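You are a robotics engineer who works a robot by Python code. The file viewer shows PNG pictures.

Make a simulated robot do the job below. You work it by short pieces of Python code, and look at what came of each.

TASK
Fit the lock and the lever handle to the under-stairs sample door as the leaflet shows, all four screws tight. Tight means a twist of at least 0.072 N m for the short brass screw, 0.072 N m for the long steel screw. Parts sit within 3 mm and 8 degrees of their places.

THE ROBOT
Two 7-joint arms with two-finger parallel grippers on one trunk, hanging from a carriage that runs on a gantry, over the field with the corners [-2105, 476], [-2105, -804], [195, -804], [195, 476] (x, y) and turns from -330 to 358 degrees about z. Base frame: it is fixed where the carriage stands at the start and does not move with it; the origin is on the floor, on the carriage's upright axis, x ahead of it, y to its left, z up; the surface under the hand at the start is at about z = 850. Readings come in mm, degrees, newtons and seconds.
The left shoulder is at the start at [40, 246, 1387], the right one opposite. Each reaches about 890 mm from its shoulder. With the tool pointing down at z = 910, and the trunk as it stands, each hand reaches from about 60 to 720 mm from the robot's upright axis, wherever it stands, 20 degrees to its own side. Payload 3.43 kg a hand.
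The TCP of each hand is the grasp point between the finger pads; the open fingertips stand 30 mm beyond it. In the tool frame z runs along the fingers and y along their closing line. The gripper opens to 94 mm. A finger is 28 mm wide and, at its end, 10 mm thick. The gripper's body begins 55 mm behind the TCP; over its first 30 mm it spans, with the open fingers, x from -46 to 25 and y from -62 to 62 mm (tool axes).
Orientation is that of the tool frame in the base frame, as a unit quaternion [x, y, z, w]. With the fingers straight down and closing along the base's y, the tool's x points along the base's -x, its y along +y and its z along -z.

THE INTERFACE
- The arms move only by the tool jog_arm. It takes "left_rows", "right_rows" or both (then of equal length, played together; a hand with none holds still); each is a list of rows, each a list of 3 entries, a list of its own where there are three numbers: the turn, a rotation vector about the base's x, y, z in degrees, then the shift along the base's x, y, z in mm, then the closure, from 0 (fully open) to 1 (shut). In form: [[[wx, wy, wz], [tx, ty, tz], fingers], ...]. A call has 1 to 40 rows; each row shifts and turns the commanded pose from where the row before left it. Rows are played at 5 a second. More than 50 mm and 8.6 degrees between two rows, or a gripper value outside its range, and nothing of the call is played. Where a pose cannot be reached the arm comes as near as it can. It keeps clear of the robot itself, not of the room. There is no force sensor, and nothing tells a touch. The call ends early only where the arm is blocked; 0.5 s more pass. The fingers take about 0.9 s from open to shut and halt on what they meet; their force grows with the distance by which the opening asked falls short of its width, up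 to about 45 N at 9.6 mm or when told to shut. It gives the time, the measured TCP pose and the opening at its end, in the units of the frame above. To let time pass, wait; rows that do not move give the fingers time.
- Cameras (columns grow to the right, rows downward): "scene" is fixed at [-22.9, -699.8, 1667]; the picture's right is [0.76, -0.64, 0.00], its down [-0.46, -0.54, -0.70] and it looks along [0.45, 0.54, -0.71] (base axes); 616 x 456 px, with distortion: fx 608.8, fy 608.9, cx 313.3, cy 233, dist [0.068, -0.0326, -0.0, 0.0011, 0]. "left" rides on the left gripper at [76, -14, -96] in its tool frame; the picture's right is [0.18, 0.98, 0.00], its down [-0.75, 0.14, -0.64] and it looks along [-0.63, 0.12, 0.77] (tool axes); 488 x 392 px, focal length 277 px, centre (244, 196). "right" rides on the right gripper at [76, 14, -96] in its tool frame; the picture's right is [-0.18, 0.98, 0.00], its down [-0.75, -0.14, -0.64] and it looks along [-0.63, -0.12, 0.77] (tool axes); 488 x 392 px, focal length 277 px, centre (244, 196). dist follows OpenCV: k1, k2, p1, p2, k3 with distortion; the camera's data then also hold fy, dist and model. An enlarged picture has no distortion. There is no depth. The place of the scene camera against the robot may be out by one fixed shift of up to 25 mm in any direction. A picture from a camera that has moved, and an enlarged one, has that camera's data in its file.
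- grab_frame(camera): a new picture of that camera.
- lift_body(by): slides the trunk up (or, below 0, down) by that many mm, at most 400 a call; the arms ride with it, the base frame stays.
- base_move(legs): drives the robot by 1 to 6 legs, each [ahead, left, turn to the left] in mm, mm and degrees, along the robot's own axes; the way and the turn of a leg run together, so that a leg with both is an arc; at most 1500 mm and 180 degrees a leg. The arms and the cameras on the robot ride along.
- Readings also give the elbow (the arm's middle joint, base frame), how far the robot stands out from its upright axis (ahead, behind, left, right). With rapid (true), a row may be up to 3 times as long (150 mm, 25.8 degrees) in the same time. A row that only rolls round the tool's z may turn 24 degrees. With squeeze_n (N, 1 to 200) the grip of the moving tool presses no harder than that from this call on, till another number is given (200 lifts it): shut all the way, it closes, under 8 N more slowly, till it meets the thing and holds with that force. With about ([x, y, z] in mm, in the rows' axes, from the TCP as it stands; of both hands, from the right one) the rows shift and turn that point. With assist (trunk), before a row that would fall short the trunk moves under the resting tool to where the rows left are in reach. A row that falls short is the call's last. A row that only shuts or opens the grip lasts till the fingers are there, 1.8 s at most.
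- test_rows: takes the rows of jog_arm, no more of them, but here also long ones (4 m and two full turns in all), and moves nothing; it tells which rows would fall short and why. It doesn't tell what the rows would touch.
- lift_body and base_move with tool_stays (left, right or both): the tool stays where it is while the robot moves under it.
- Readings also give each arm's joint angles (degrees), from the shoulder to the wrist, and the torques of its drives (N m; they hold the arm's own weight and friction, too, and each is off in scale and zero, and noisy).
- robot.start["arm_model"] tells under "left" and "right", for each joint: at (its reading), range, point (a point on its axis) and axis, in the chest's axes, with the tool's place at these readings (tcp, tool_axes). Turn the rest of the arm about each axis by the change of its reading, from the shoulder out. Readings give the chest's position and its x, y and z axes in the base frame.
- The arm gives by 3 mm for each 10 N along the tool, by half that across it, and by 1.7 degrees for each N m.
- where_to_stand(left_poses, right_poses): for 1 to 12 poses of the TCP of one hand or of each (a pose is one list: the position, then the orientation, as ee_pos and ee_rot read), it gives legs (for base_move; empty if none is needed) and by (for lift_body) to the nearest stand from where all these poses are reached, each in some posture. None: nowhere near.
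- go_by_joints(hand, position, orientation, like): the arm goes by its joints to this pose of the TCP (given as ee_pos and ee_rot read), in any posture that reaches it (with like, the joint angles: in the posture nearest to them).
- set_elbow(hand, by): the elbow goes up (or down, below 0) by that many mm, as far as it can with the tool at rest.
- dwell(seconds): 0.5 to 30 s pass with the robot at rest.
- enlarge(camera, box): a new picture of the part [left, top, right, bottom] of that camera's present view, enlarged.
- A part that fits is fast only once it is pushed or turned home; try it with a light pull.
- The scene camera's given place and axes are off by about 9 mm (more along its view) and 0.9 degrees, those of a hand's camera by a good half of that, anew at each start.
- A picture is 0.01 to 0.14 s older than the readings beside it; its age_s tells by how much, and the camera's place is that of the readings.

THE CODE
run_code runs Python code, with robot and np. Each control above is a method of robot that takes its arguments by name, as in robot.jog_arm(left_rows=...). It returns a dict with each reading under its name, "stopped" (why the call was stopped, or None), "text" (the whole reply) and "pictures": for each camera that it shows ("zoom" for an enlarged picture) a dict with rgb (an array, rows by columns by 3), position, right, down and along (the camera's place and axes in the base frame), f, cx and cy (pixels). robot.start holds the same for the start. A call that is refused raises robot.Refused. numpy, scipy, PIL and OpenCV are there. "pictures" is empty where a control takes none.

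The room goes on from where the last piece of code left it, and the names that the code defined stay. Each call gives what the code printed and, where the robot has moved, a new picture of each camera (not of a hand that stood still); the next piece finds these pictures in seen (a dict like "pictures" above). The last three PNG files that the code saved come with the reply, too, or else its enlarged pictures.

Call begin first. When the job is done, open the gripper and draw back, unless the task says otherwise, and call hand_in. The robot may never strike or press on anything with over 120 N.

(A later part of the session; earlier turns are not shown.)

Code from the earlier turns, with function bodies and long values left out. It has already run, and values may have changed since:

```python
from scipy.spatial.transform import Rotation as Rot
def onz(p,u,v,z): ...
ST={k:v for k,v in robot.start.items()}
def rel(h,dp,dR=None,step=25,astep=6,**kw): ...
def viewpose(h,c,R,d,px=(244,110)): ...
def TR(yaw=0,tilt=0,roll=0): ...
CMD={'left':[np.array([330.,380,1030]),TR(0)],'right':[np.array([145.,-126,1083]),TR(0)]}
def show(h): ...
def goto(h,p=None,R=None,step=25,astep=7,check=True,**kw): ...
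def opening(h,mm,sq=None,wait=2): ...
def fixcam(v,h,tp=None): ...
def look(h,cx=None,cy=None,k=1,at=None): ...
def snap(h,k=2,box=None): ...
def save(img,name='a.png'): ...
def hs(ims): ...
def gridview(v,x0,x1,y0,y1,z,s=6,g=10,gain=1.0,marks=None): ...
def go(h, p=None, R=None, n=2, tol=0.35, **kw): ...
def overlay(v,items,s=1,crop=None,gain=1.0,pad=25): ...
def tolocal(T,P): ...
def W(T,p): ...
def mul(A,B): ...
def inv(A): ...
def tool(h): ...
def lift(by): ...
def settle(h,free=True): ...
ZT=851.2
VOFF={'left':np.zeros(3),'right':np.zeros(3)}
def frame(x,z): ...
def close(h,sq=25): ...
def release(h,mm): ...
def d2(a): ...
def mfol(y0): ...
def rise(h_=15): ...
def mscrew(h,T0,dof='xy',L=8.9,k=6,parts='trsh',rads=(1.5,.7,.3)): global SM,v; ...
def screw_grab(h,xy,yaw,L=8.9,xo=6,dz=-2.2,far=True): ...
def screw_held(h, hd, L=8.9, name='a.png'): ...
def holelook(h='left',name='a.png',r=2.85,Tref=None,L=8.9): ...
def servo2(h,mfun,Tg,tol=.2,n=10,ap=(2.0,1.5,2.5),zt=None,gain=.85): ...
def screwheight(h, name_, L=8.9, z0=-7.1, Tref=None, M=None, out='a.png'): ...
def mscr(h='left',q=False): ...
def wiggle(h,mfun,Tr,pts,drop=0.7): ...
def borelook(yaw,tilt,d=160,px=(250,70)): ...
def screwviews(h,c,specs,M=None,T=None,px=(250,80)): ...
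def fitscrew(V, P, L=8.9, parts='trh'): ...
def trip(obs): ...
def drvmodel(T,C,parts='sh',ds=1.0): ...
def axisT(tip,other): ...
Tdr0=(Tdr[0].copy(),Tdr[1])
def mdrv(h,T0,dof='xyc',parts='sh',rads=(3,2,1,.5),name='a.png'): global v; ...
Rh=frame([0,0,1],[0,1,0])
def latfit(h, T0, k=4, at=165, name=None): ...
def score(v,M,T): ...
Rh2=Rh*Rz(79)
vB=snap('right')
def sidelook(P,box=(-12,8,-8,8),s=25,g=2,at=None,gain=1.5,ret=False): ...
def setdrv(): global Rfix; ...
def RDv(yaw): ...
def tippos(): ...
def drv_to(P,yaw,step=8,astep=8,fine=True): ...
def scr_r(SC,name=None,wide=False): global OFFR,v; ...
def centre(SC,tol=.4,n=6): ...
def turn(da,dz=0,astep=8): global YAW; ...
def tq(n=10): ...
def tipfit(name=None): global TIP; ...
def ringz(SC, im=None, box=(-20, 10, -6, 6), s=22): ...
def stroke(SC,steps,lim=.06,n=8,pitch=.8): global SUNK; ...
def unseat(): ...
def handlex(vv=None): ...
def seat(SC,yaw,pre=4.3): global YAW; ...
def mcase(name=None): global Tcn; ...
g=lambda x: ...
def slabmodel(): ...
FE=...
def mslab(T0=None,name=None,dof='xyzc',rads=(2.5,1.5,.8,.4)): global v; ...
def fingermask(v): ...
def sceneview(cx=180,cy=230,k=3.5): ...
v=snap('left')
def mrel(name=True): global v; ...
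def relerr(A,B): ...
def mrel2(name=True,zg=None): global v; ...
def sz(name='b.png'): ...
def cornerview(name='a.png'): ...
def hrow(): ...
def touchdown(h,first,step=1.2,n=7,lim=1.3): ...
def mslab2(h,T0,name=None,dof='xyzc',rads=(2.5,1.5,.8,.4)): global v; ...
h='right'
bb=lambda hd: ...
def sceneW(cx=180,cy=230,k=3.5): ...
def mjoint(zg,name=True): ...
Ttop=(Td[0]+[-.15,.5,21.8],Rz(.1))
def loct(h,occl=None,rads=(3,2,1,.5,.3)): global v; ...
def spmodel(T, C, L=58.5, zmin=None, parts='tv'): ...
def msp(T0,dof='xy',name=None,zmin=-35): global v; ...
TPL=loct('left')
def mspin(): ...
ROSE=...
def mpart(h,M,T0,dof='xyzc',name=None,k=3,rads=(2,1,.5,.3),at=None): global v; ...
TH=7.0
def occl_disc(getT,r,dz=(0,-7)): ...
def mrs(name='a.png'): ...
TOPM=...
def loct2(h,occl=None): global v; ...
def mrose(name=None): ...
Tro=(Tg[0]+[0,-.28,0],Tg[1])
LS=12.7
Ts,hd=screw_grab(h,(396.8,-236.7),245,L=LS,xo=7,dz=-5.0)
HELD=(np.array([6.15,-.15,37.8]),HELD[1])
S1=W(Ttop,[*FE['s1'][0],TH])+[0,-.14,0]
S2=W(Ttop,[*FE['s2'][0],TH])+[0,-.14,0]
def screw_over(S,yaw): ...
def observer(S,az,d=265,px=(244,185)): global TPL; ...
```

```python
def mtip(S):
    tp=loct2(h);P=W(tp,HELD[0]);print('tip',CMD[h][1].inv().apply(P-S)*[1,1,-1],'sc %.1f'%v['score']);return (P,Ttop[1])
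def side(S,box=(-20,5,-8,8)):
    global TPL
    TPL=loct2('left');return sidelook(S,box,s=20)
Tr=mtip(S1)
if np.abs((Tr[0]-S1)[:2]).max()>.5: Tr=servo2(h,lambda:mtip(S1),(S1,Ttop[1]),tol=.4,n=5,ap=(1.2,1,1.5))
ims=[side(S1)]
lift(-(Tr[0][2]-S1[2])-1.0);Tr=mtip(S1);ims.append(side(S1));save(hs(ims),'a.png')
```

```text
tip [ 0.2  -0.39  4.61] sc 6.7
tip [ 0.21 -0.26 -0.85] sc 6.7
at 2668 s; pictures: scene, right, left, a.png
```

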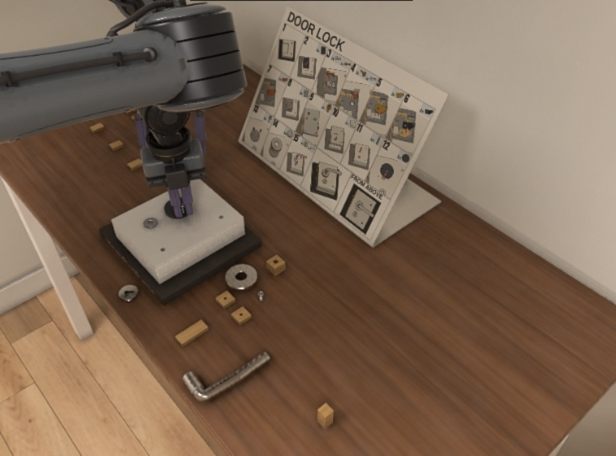

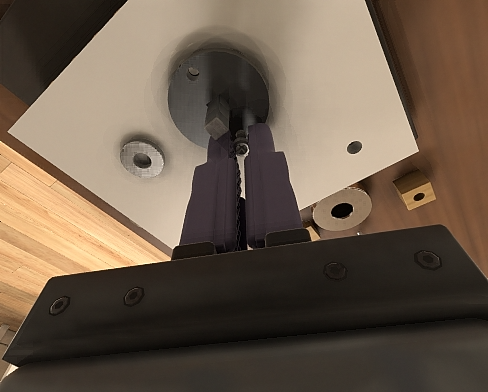

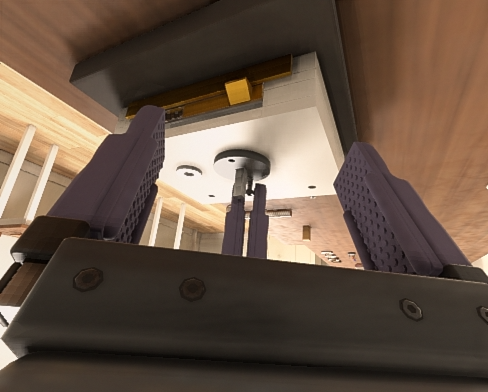

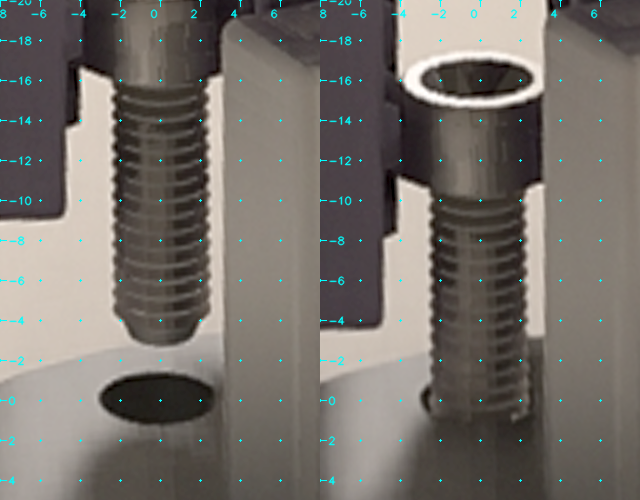

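```python
ims=[]
for d in (2.5,2,1.6):
    z0=Tr[0][2];lift(-d);Tr=mtip(S1)
    if d-(z0-Tr[0][2])>1: print('lag');break
ims.append(side(S1,(-14,5,-8,8)));HELDb=screw_held(h,HELD,L=14,name=None)
close(h,3);release(h,15);ims.append(side(S1,(-14,5,-8,8)));save(hs(ims),'a.png')
```

```text
tip [ 0.22 -0.22 -3.56] sc 6.8
tip [ 0.55  0.18 -5.23] sc 6.9
tip [ 0.32 -0.1  -7.15] sc 6.8
head [ 6.87 -0.05 37.8 ] tip [ 8.57  0.04 37.8 ] lean deg [6.1 0.3] open 8.0
closed right 8.0
at 2672 s; pictures: scene, right, left, a.png
```

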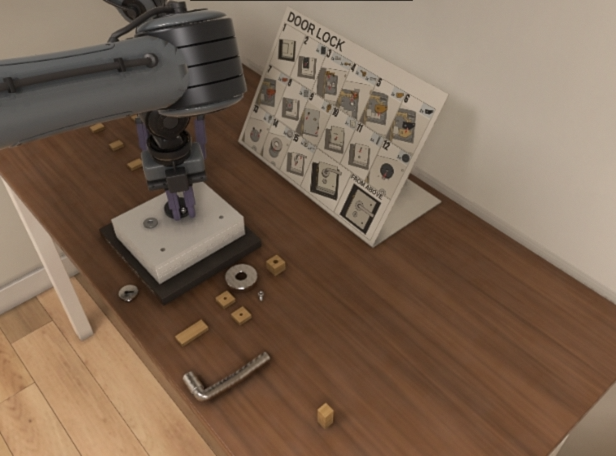

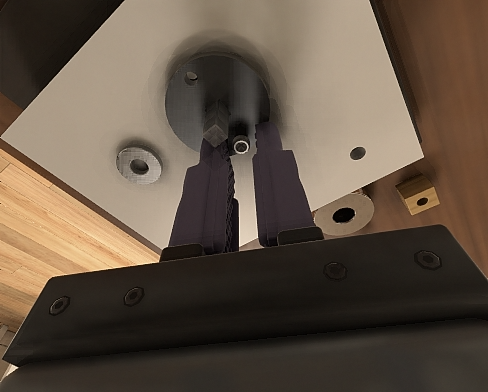

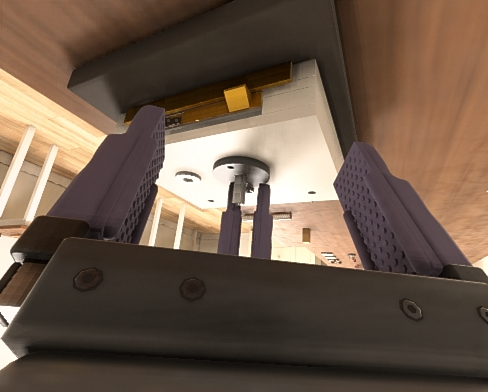

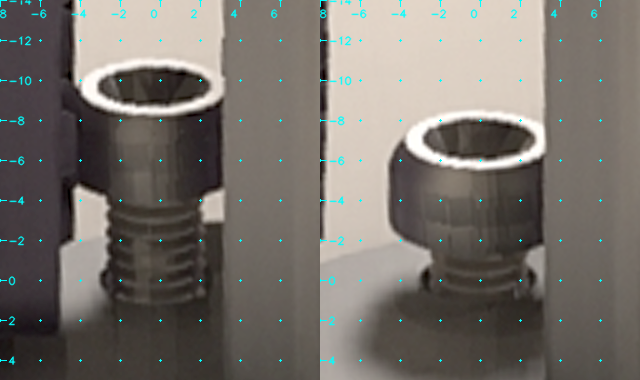

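```python
rise(15);lift(25);rel('left',[30,60,20],step=20)
goto(h,[330,-170,990],TR(245),step=20)
LS=13.5;ZT0=ZT;ZT=850.3
Ts,hd=screw_grab(h,(332.6,-171.0),245,L=LS,xo=7,dz=-5.0)
save(overlay(v,[(SM,Ts)],1.5,gain=1.4),'a.png')
```

```text
off (tool) [-0.64  0.1  10.89]
screw in tool [ 6.18  0.28 38.06]
at 2689 s; pictures: scene, right, left, a.png
```

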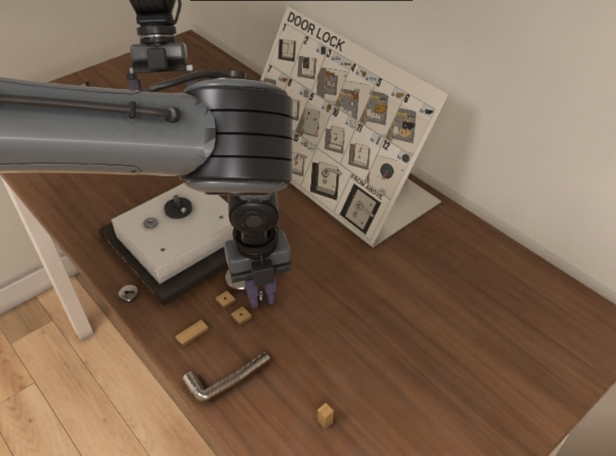

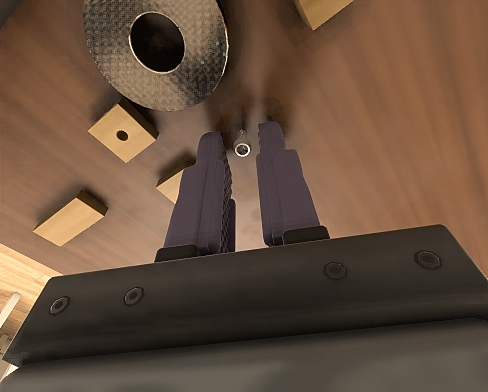

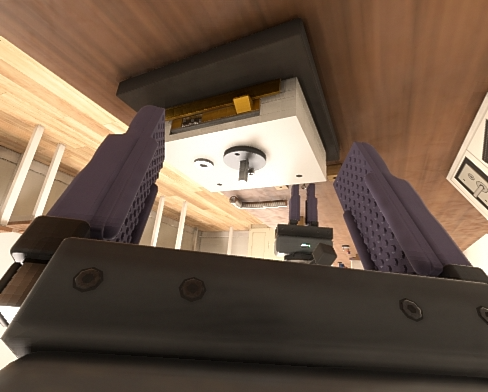

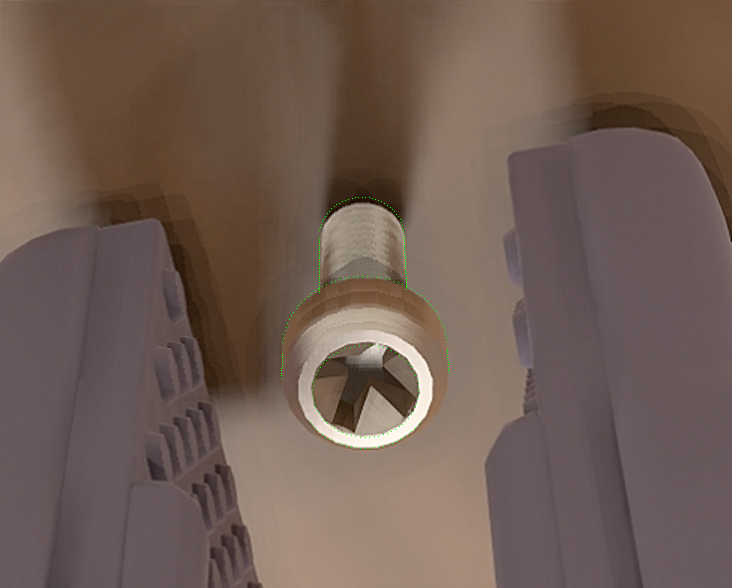

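```python
close(h,5);close(h,22);HELD=screw_held(h,hd,L=LS,name=None)
rise(15);settle(h);HELD=screw_held(h,HELD,L=LS,name='b.png');ZT=ZT0
HELD=(np.array([HELD[0][0]-.25,HELD[0][1],38.4]),HELD[1])
goto(h,[CMD[h][0][0],CMD[h][0][1],995],step=12);goto(h,[325,-60,995],TR(150),step=10,astep=6)
screw_over(S2,65);observer(S2,65)
Tr=mtip(S2);save(side(S2,(-22,6,-12,12)),'a.png')
```

```text
closed right 8.3
closed right 8.3
head [ 6.17 -0.04 38.06] tip [ 5.84  0.11 38.06] lean deg [-1.23  0.55] open 8.3
head [ 6.18 -0.05 38.06] tip [ 5.8   0.19 38.06] lean deg [-1.4  0.9] open 8.3
right cmd [321.74  73.04 963.92] err [-0.34  0.16  0.38 -0.05 -0.24  0.07] open 8.3 q [  71    1 -104   69  -70  -13   93]
[359.29 191.14 984.53]
7.4233446 [-0.26 -0.82 -2.89]
tip [0.89 0.27 5.13] sc 6.6
at 2712 s; pictures: scene, right, left, b.png, a.png
```

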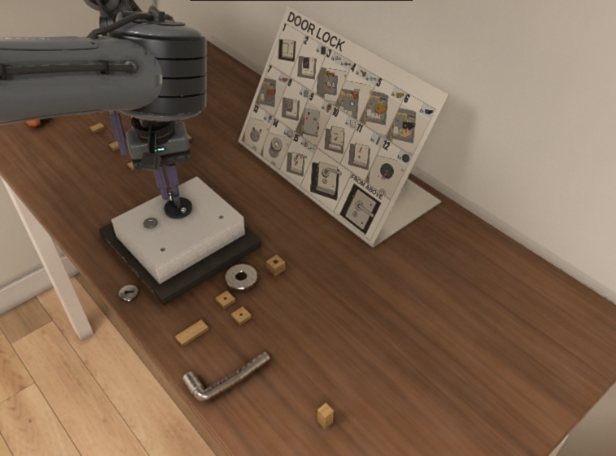

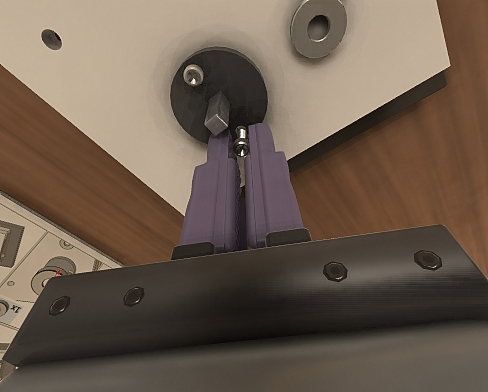

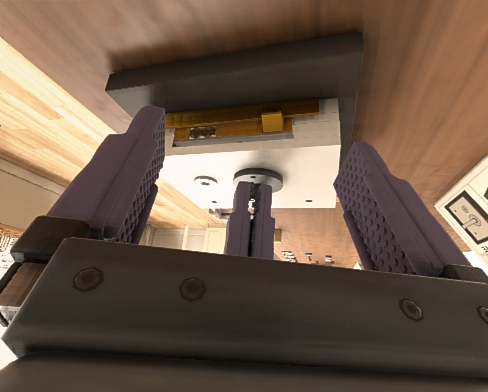

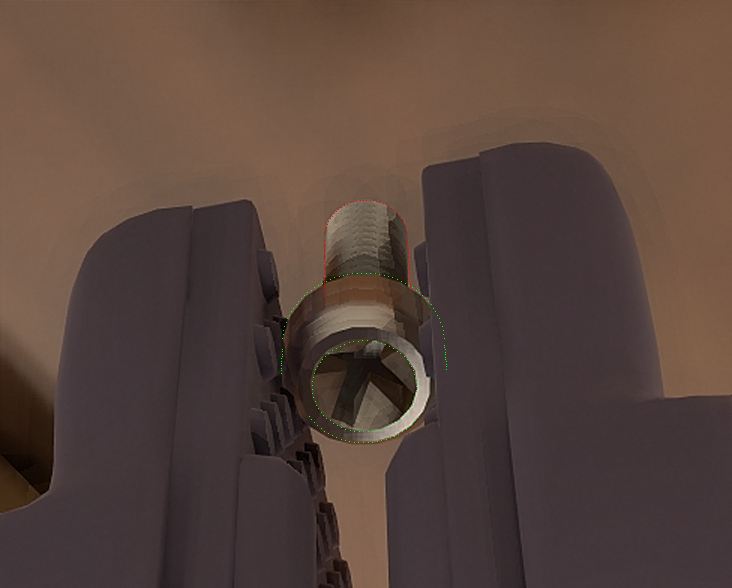

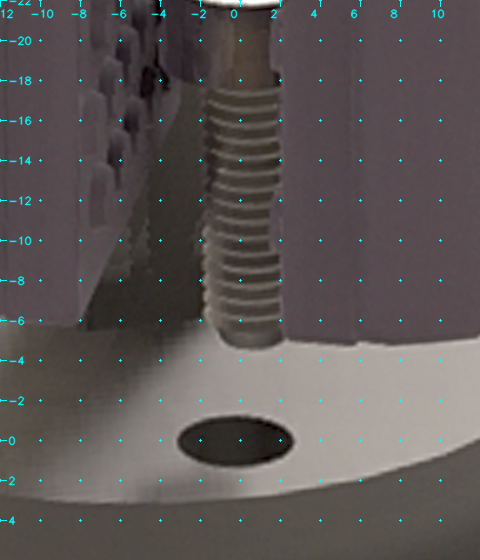

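```python
S2t=S2+np.array([*d2(155),0])*-.4
Tr=servo2(h,lambda:mtip(S2t),(S2t,Ttop[1]),tol=.35,n=6,ap=(1.2,1,1.5),zt=3.5)
ims=[side(S2,(-14,5,-8,8))]
lift(-(Tr[0][2]-S2[2])-1.5);Tr=mtip(S2t);ims.append(side(S2,(-14,5,-8,8)));save(hs(ims),'a.png')
```

```text
tip [0.89 0.67 5.15] sc 6.5
tip [-0.06 -0.14  3.55] sc 6.5
tip [-0.17  0.24 -1.34] sc 6.4
at 2714 s; pictures: scene, right, left, a.png
```

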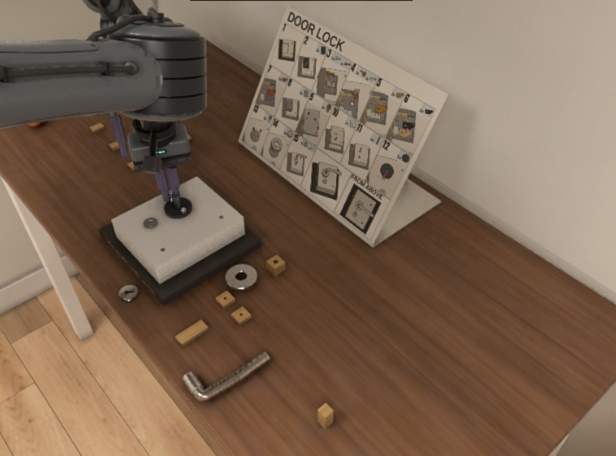

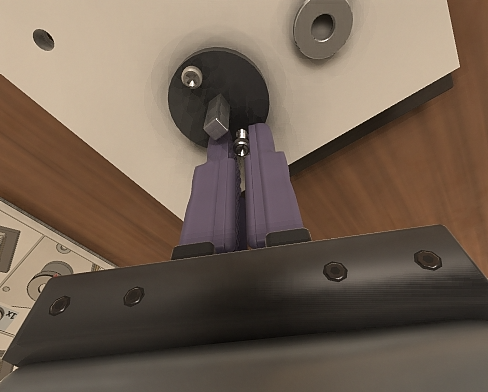

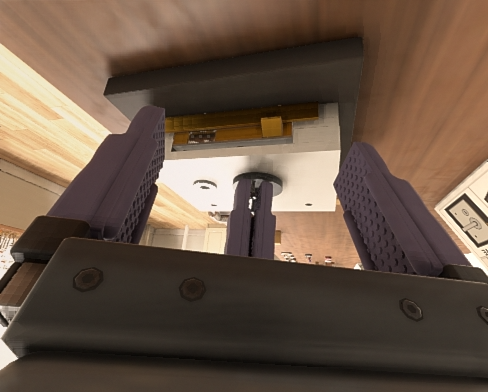

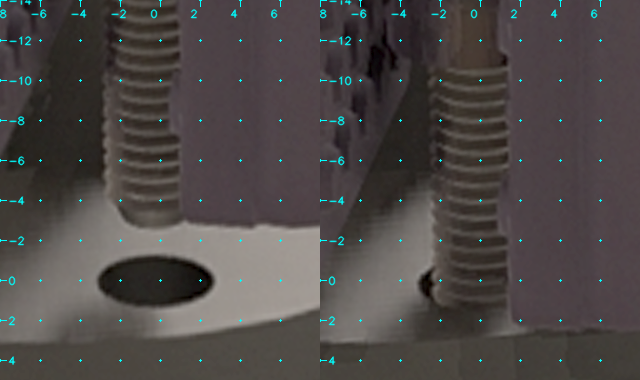

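```python
ims=[]
for d in (2.5,2,1.6):
    z0=Tr[0][2];lift(-d);Tr=mtip(S2t)
    if d-(z0-Tr[0][2])>1: print('lag');break
ims.append(side(S2,(-14,5,-8,8)))
close(h,3);release(h,15);ims.append(side(S2,(-14,5,-8,8)));rise(15);rel(h,[0,0,40],step=10);ims.append(side(S2,(-14,5,-8,8)));ims.append(side(S1,(-14,5,-8,8)));save(hs(ims),'a.png')
```

```text
tip [-0.09  0.35 -4.05] sc 6.5
tip [ 0.45  0.34 -5.83] sc 6.4
tip [ 0.18  0.44 -7.48] sc 6.4
closed right 8.7
at 2723 s; pictures: scene, right, left, a.png
```

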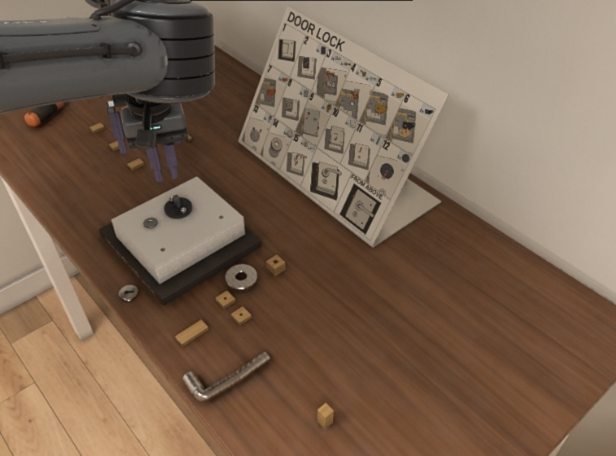

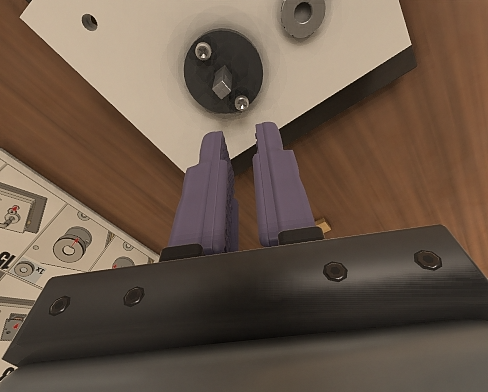

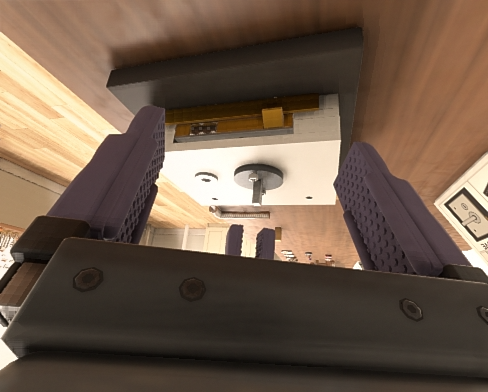

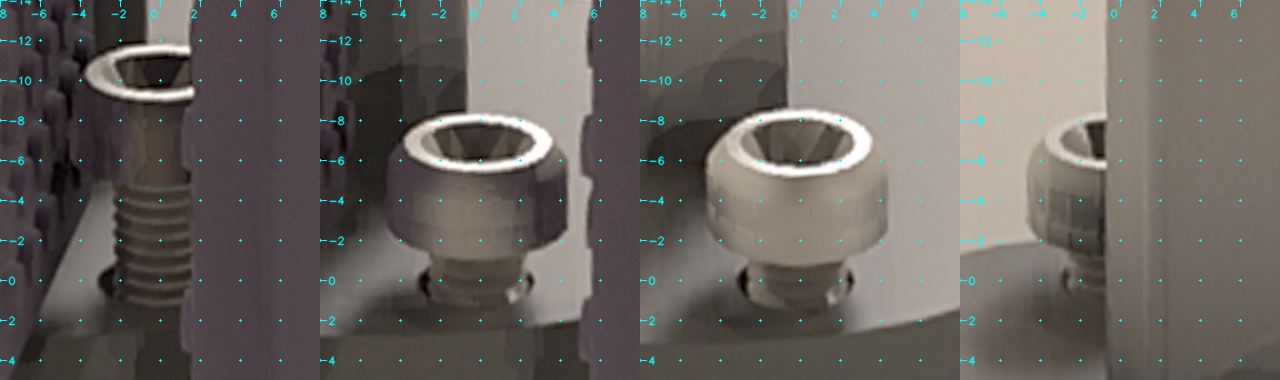

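```python
rel('left',[0,80,60],step=20);goto('left',[320,420,1060],TR(-156));opening('left',50,wait=3)
opening(h,56,wait=3);Ph=np.array([318.7,48.2,927.3]);R=TR(180,18);p=viewpose(h,Ph,R,190,(244,90));goto(h,[318,40,1030],TR(180));goto(h,p,R);settle(h);tp=loct2(h);ims=[]
for S in (S1,S2):
    z=look(h,k=6,at=S+[0,0,7]);fixcam(z,h,tp);ims.append(gridview(z,S[0]-6,S[0]+6,S[1]-6,S[1]+6,927.3,32,2,1.4))
save(hs(ims),'b.png')
goto(h,[300,-150,1070],TR(180))
print(ST['chest position'],ST['robot x, y, heading'])
Tdr=(Tdr0[0].copy(),Tdr0[1]);ax=Tdr[1].apply([0,0,1]);tz=np.array([0,0,-1.]);tz=tz-ax*(tz@ax);tz/=np.linalg.norm(tz);Rg=frame(-ax,tz);Pg=W(Tdr,[0,0,116])-tz*19.6
goto('left',Pg-tz*90,Rg);go('left',Pg-tz*35,Rg,step=12);settle('left')
T=mdrv('left',Tdr,dof='xyc');save(v['rgb'][100:400,400:640].repeat(3,0).repeat(3,1),'c.png')
```

```text
[-131.6, 41.9, 1451.3] [-129.4, 42.0, 0.4]
at 2746 s; pictures: scene, right, left, b.png, a.png, c.png
```

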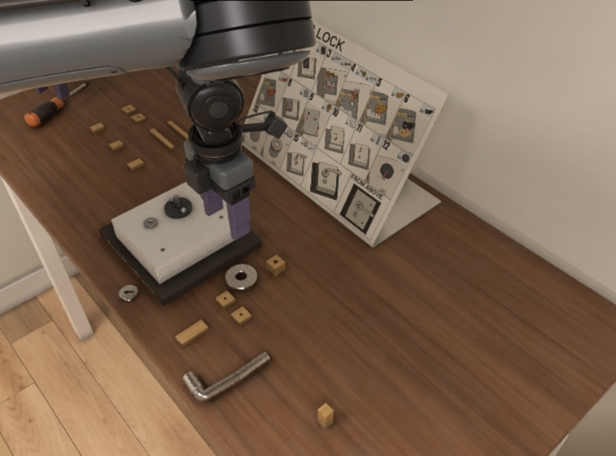

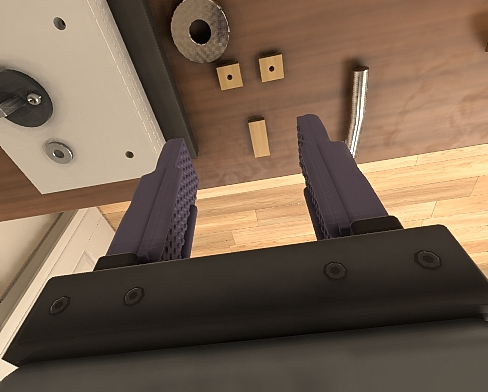

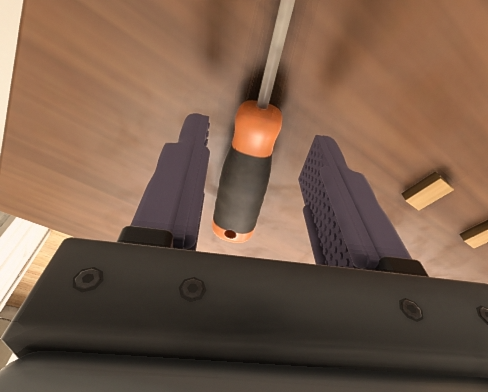

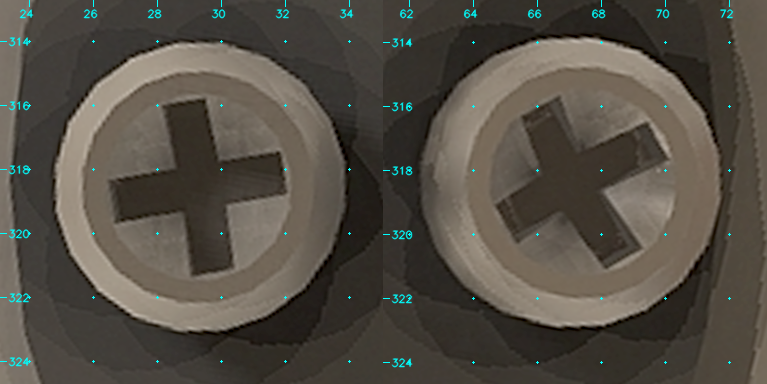

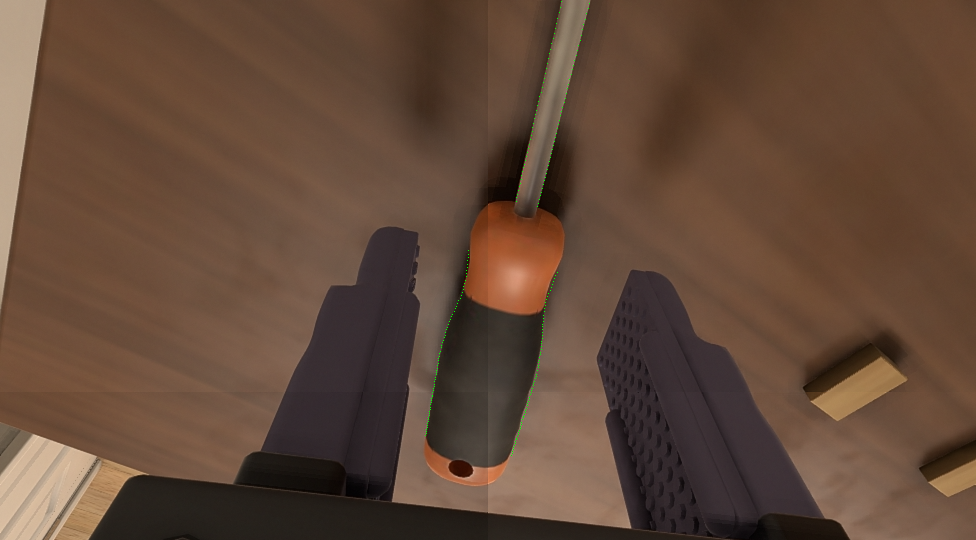

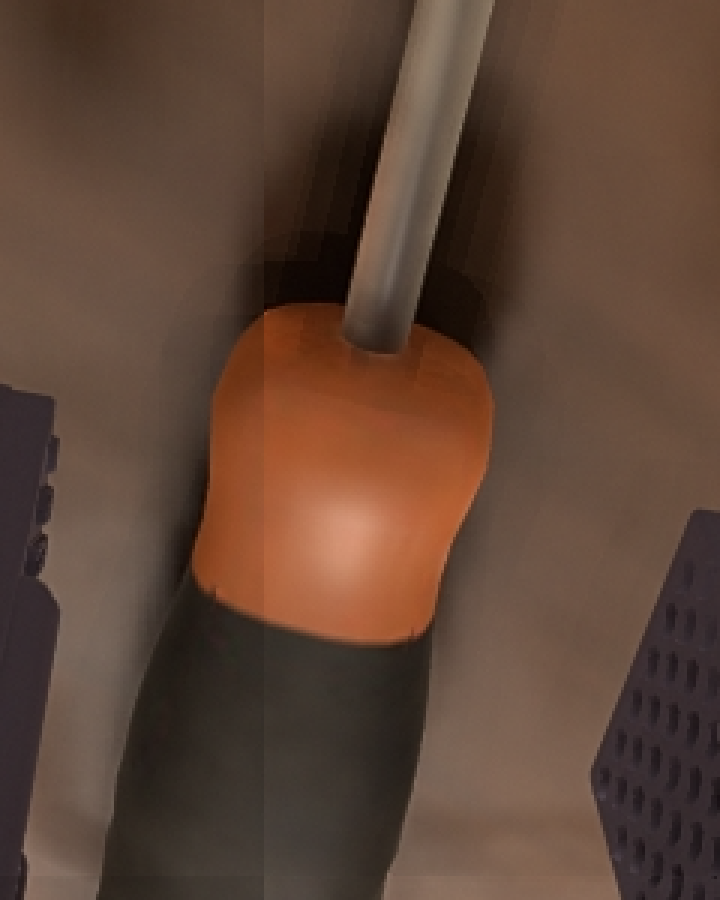

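```python
J=onz(v,526,211,862.8);sJ=tolocal(T,J);print(sJ);Tdr=(T[0]+T[1].apply([0,0,sJ[2]-102.2]),T[1])
ax=Tdr[1].apply([0,0,1]);tz=np.array([0,0,-1.]);tz=tz-ax*(tz@ax);tz/=np.linalg.norm(tz);Rg=frame(-ax,tz);Pg=W(Tdr,[0,0,116])-tz*19.6+Rg.apply([0,.2,0])
go('left',Pg-tz*8,Rg,step=8);go('left',Pg,Rg,step=3);settle('left')
T=mdrv('left',Tdr,dof='y',rads=(2,1,.5),name=None);hd=mul(inv(v['tool']),T);print(W(hd,[0,0,116]))
close('left',15);close('left',45);PICKD2=tool('left');HDL=mul(inv(PICKD2),Tdr)
rel('left',[0,0,8],step=3);goto('left',CMD['left'][0]+[0,0,160],step=14)
goto('left',[300,400,1060],TR(-120),step=14,astep=5);goto('left',[300,215,1060],TR(-90),step=14,astep=5);settle('left')
vl=snap('left');save(np.hstack([vB['rgb'][:520,:1]*0,vl['rgb'][:520,330:720]]),'b.png')
Tdw=mul(tool('left'),HDL);Pr=W(Tdw,[0,0,173])
goto(h,[300,-150,1090],Rh,step=20,astep=6);goto(h,Pr-[0,115,0],Rh,step=20);settle(h)
i1=latfit(h,Tdw,at=140);goto(h,Pr-[0,115,0],Rh2,astep=8);settle(h);i2=latfit(h,Tdw,at=140);save(hs([i1,i2]),'a.png')
```

```text
[ 0.17  0.38 96.49]
[ 0.26 -1.26 19.84]
closed left 26.7
closed left 26.6
lat dir [-0.99  0.    0.13] handle 0.00 (4.0) shaft -0.60 (2.0)
lat dir [-0.05 -0.    1.  ] handle 0.60 (5.1) shaft -3.40 (1.0)
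at 2776 s; pictures: scene, right, left, b.png, a.png
```

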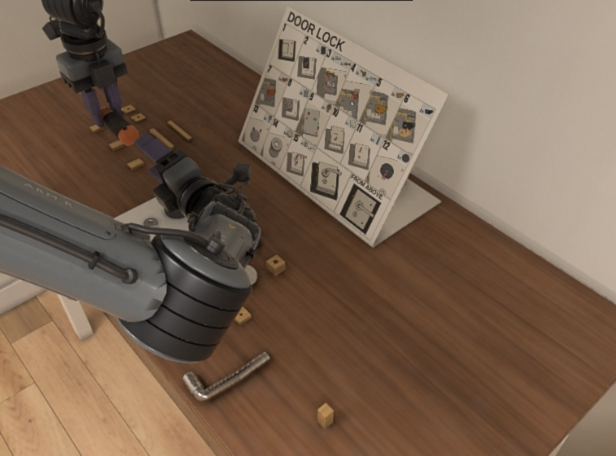

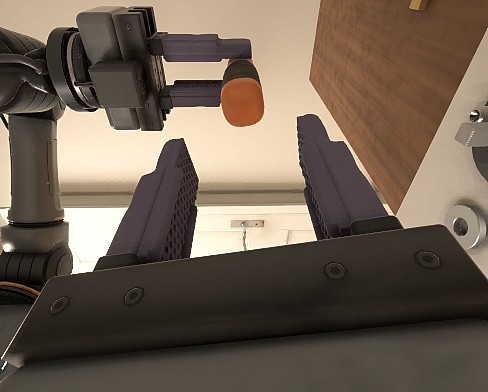

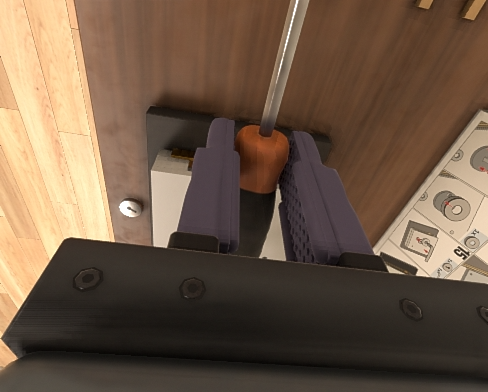

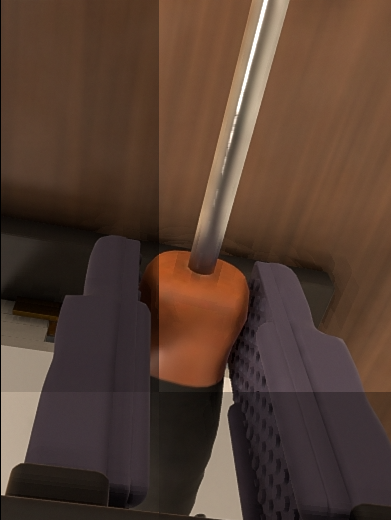

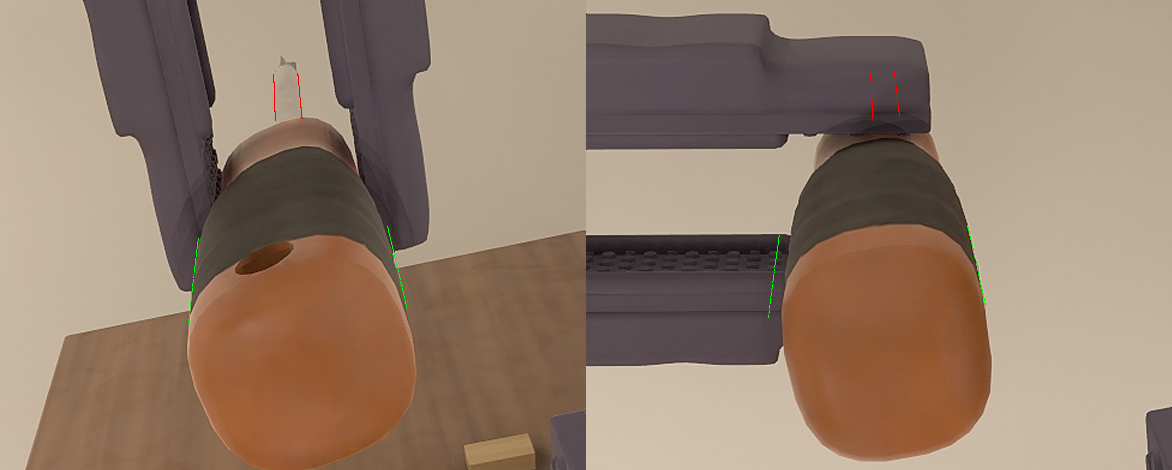

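```python
Tdw=(Tdw[0]+[.3,0,-.2],Tdw[1]);Pr=W(Tdw,[0,0,172])
goto(h,Pr-[0,50,0],Rh2,step=12);go(h,Pr-[0,15,0],Rh2,step=8);go(h,Pr,Rh2,step=5);settle(h);show(h)
vr=snap(h);save(overlay(vr,[(drvmodel(Tdw,vr['position']),Tdw)])[:540],'a.png')
```

```text
right cmd [ 299.54  157.63 1038.73] err [ 0.26 -0.03 -0.03 -0.05  0.07 -0.  ] open 56.0 q [ 44  22 -91  76   1  37 -57]
at 2781 s; pictures: scene, right, a.png
```

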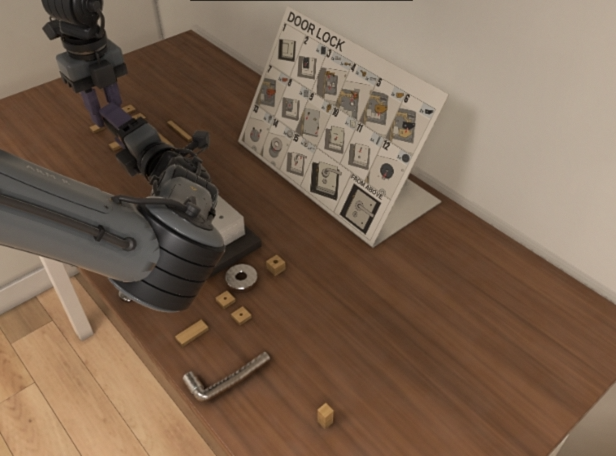

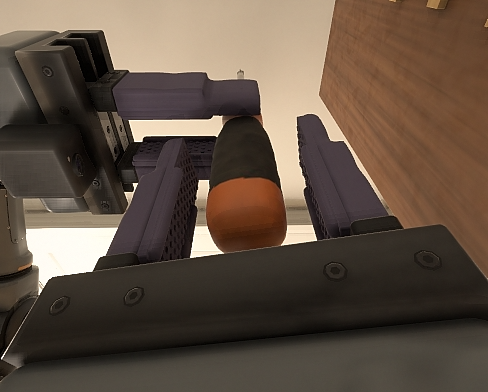

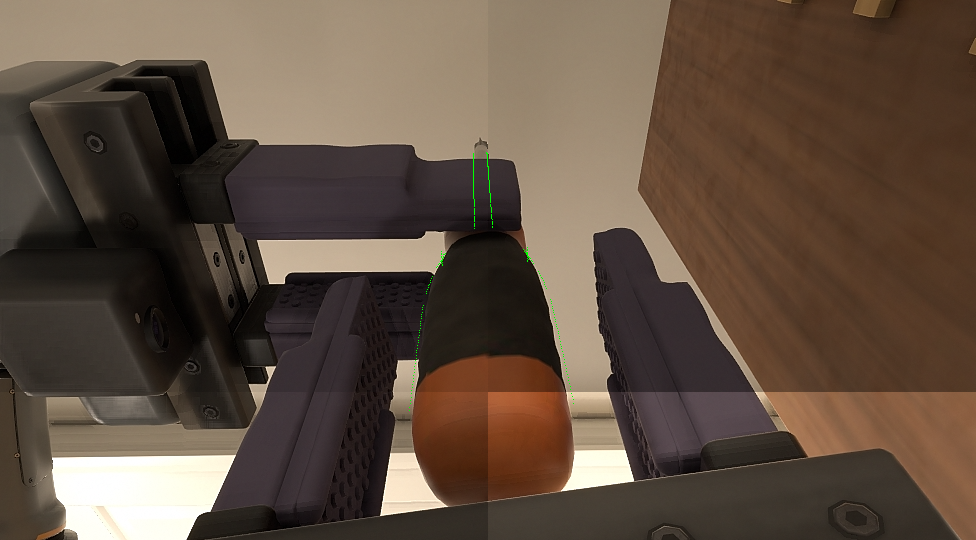

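```python
rel(h,[0,0,-.4]);settle(h);close(h,15);close(h,45);HO_L2=tool('left');HO_R2=tool(h)
close('left',5);release('left',50);rel('left',[0,0,100],step=12);print(hrow());opening('left',90);goto('left',[300,430,1120],TR(-100))
goto(h,[300,100,1170],Rh2,step=15);goto(h,[300,20,1185],TR(180),step=12,astep=5);print(hrow(),ST['chest position'])
SC1=np.array([318.55,29.25,927.3]);SC2=np.array([318.5,67.35,927.3])
goto(h,[SC1[0],SC1[1],927.3+172+30],TR(180),step=10);settle(h)
observer(SC1-[0,0,2],50,d=255,px=(244,180))
ims=[];RS=[]
for yw in (180,270,90):
    goto(h,[SC1[0],SC1[1],927.3+172+22],TR(yw),astep=8);settle(h);show(h)
    im,z,lat=sidelook(SC1+[0,0,22],(-18,5,-7,7),s=24,ret=True);ims.append(im);RS.append(tool(h))
print(lat);save(hs(ims),'a.png')
```

```text
closed right 30.0
closed right 29.9
closed left 27.0
178.79817395482942
178.83532219570407 [-131.5, 40.3, 1449.2]
[384.24 128.98 989.91]
7.401081 [-2.03 -0.95 -0.67]
right cmd [ 319.47   29.5  1121.41] err [ 0.83  0.2  -0.01 -0.14  0.1  -0.07] open 29.8 q [ 100    9 -114   95  -67    8   -4]
right cmd [ 318.24   29.7  1121.84] err [1.06 0.6  0.46 0.03 0.03 0.08] open 29.8 q [ 110    4 -127   98  -53   15  -87]
right cmd [ 318.87   29.56 1122.07] err [-0.07 -0.26 -0.17 -0.02  0.02 -0.04] open 29.8 q [  98   10 -112   95  -69    6   86]
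[-0.86  0.51  0.  ]
at 2817 s; pictures: scene, right, left, a.png
```

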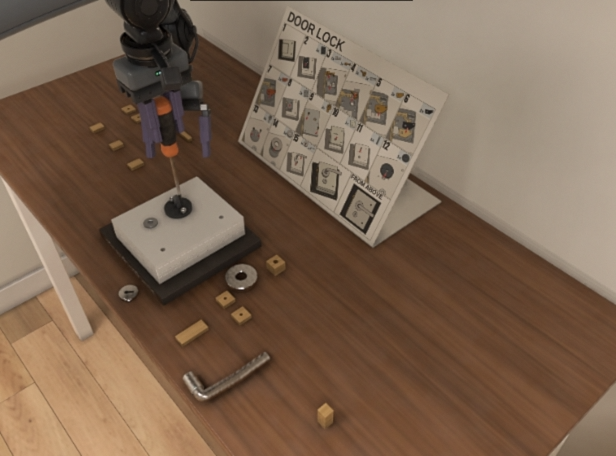

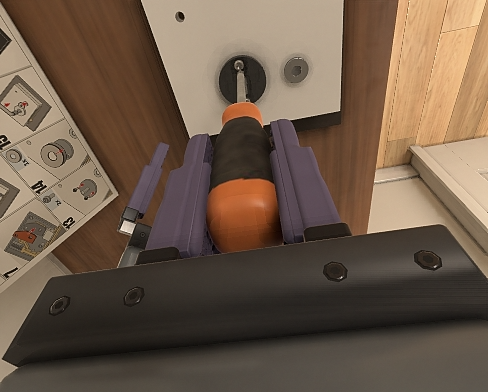

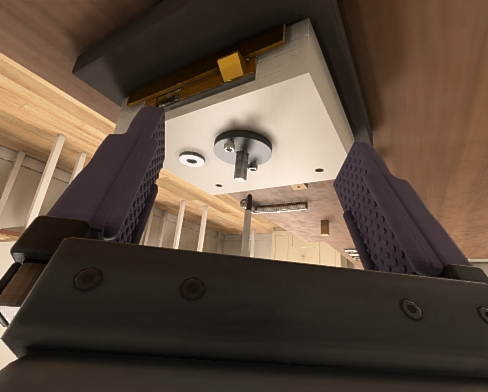

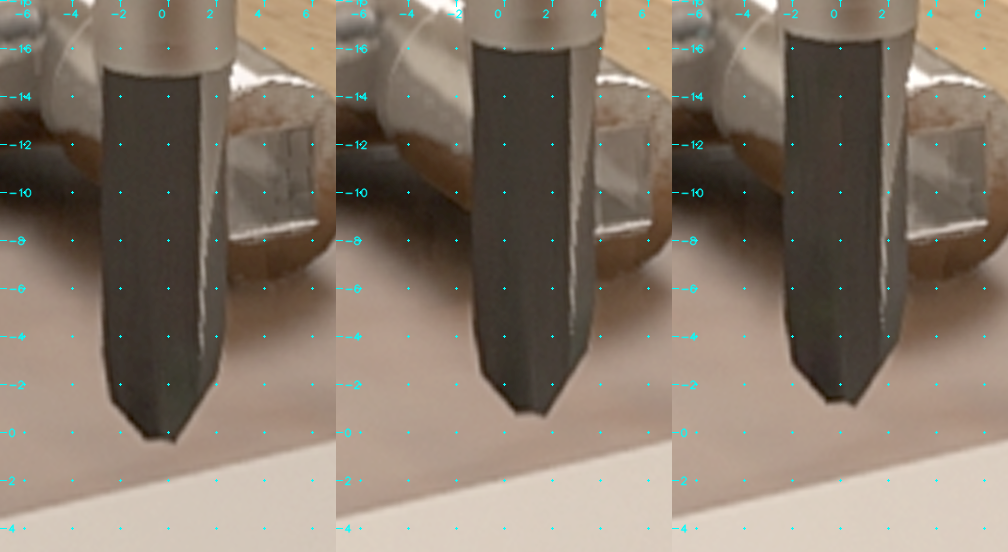

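```python
TIP=np.array([0.,0,171.8]);Rfix=Rot.identity();d=tipfit();TIP=TIP+[d[0],d[1],0]
OFFR=np.array([.8,.8,0]);SUNK=0
drv_to(SC1+OFFR+[0,0,22],280,fine=False);drv_to(SC1+OFFR+[0,0,8],280);YAW=280
e=scr_r(SC1,wide=True);e=centre(SC1);e=scr_r(SC1,'b.png');TPL=loct2('left');save(sidelook(SC1,(-16,9,-8,8),s=22),'a.png')
```

```text
tip shift in tool [-0.05 -0.28 -0.  ]
tip-screw [-0.35 -0.03  8.32] sc 4.2
tip-screw [-0.35 -0.04  8.32] sc 4.2
tip-screw [-0.35 -0.04  8.32] sc 4.3
at 2825 s; pictures: scene, right, b.png, a.png
```

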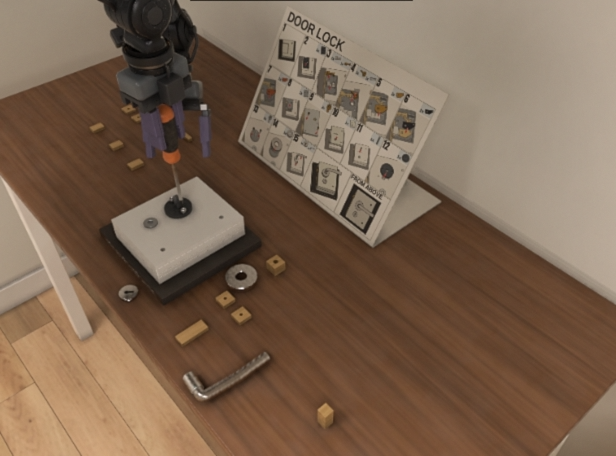

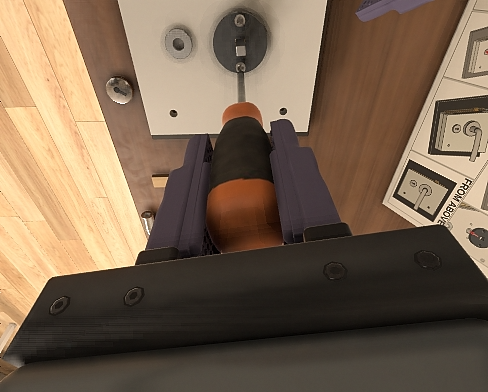

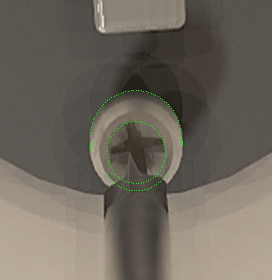

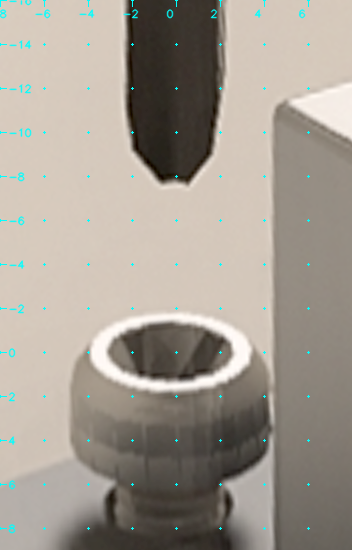

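```python
OFFR[2]=.5;rows=[]
for k in range(2):
    if k: unseat()
    seat(SC1,281,pre=4.3);ims=stroke(SC1,[90,90,88] if k==0 else [90,90,88],lim=.05);rows+=[ims[0],ims[-1]]
    if YAW>30: break
save(hs(rows),'a.png');print(hrow())
```

```text
tip-screw [0.36 0.78 6.78] sc 4.0
tip-screw [-0.16 -0.18  6.9 ] sc 4.2
seated ring -11.89
yaw 191.0 torque -0.021 ring -11.43 [ 0.9   0.74  0.08 -0.13  0.2   0.16]
yaw 101.0 torque 0.003 ring -11.20 [ 0.94  0.58  0.08 -0.03  0.04  0.22]
yaw 13.0 torque -0.003 ring -11.43 [ 0.68  0.95  1.77  0.1   0.03 -0.35]
tip-screw [-1.37 -0.57  7.17] sc 4.4
tip-screw [-0.11 -0.14  7.24] sc 4.2
seated ring -11.52
yaw 191.0 torque -0.006 ring -11.25 [ 0.11 -0.38  1.54 -0.12  0.09 -0.16]
yaw 101.0 torque -0.019 ring -11.16 [ 0.75  0.29  2.24 -0.06  0.13 -0.2 ]
yaw 13.0 torque -0.042 ring -10.57 [-0.15 -1.94  1.04  0.22  0.04 -0.1 ]
178.77820738137083
at 2882 s; pictures: scene, right, a.png
```

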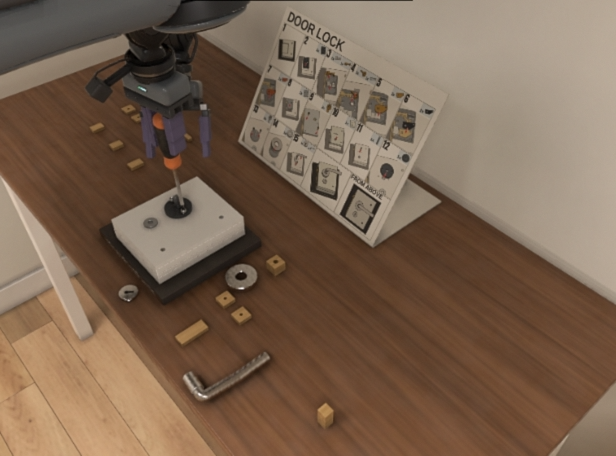

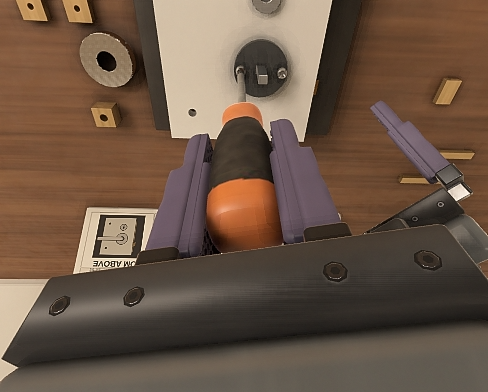

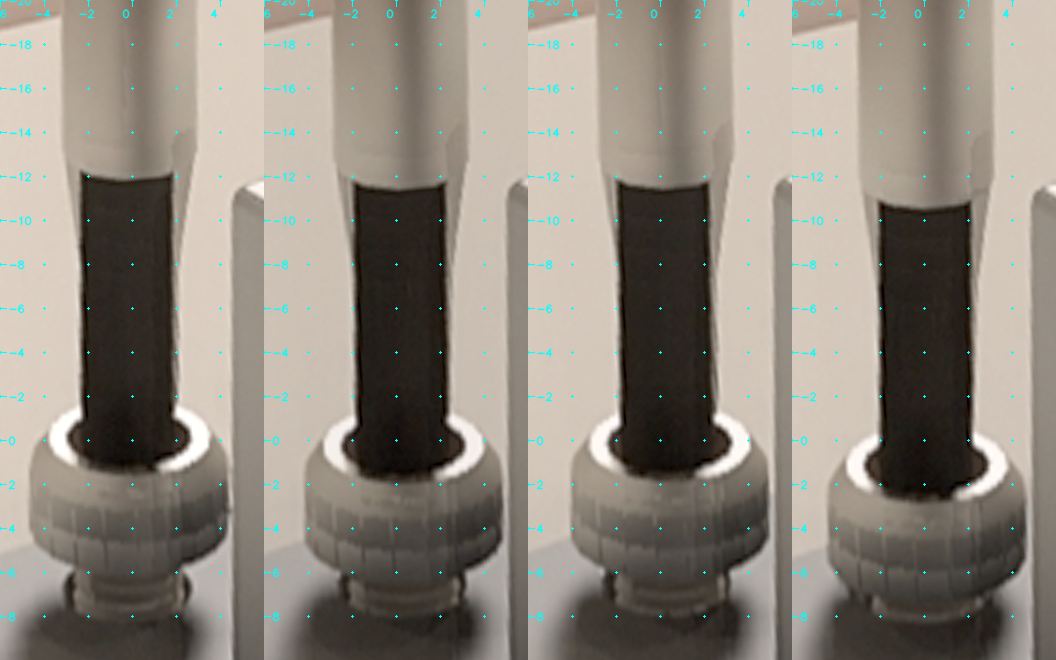

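```python
rows=[]
for k in range(3):
    unseat();seat(SC1,281,pre=4.3);ims=stroke(SC1,[90,90,88] if k<2 else [60,50,40,40,40,38],lim=.045,n=10);rows+=[ims[-1]]
    if YAW>30: break
save(hs(rows),'a.png');print(hrow())
```

```text
tip-screw [-1.27 -0.46  8.45] sc 3.1
tip-screw [1.54 1.19 8.52] sc 4.2
tip-screw [0.06 1.42 8.6 ] sc 3.9
tip-screw [0.11 0.59 8.48] sc 4.2
seated ring -10.70
yaw 191.0 torque -0.010 ring -10.34 [ 1.26  0.07  2.44  0.38  0.41 -0.13]
yaw 101.0 torque 0.020 ring -10.11 [ 1.26 -0.01  2.04  0.28  0.21 -0.2 ]
yaw 13.0 torque -0.005 ring -10.02 [ 1.26 -0.13  0.94  0.14  0.1  -0.4 ]
tip-screw [ 0.07 -1.3   8.02] sc 4.9
tip-screw [-0.81 -0.61  7.64] sc 4.4
tip-screw [-0.18  0.09  8.04] sc 4.2
seated ring -10.25
yaw 191.0 torque -0.002 ring -9.75 [-0.85  1.76  4.81 -0.08  0.43  0.3 ]
yaw 101.0 torque 0.011 ring -9.57 [ 0.28 -0.04  6.01 -0.27  0.04  0.1 ]
yaw 13.0 torque 0.015 ring -9.30 [-0.5   0.13  5.3   0.21  0.51 -0.08]
tip-screw [-0.14  1.78  6.39] sc 4.0
tip-screw [-0.13  0.53  6.85] sc 4.1
seated ring -9.66
yaw 221.0 torque -0.048 ring -9.20 [ 1.32  1.04  3.95  0.16  0.36 -0.06]
yaw 171.0 torque -0.034 ring -9.07 [0.92 0.96 3.96 0.07 0.2  0.36]
yaw 131.0 torque -0.016 ring -9.02 [-0.39 -0.51  5.25  0.05  0.02  0.31]
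yaw 91.0 torque -0.003 ring -8.98 [-0.88  0.15  3.64  0.07  0.07  0.22]
yaw 51.0 torque -0.021 ring -8.80 [-0.77  0.38  3.63  0.04  0.08  0.16]
yaw 13.0 torque 0.004 ring -8.80 [ 0.28  0.9   5.21 -0.17 -0.03 -0.17]
173.1494684177611
at 3009 s; pictures: scene, a.png
```

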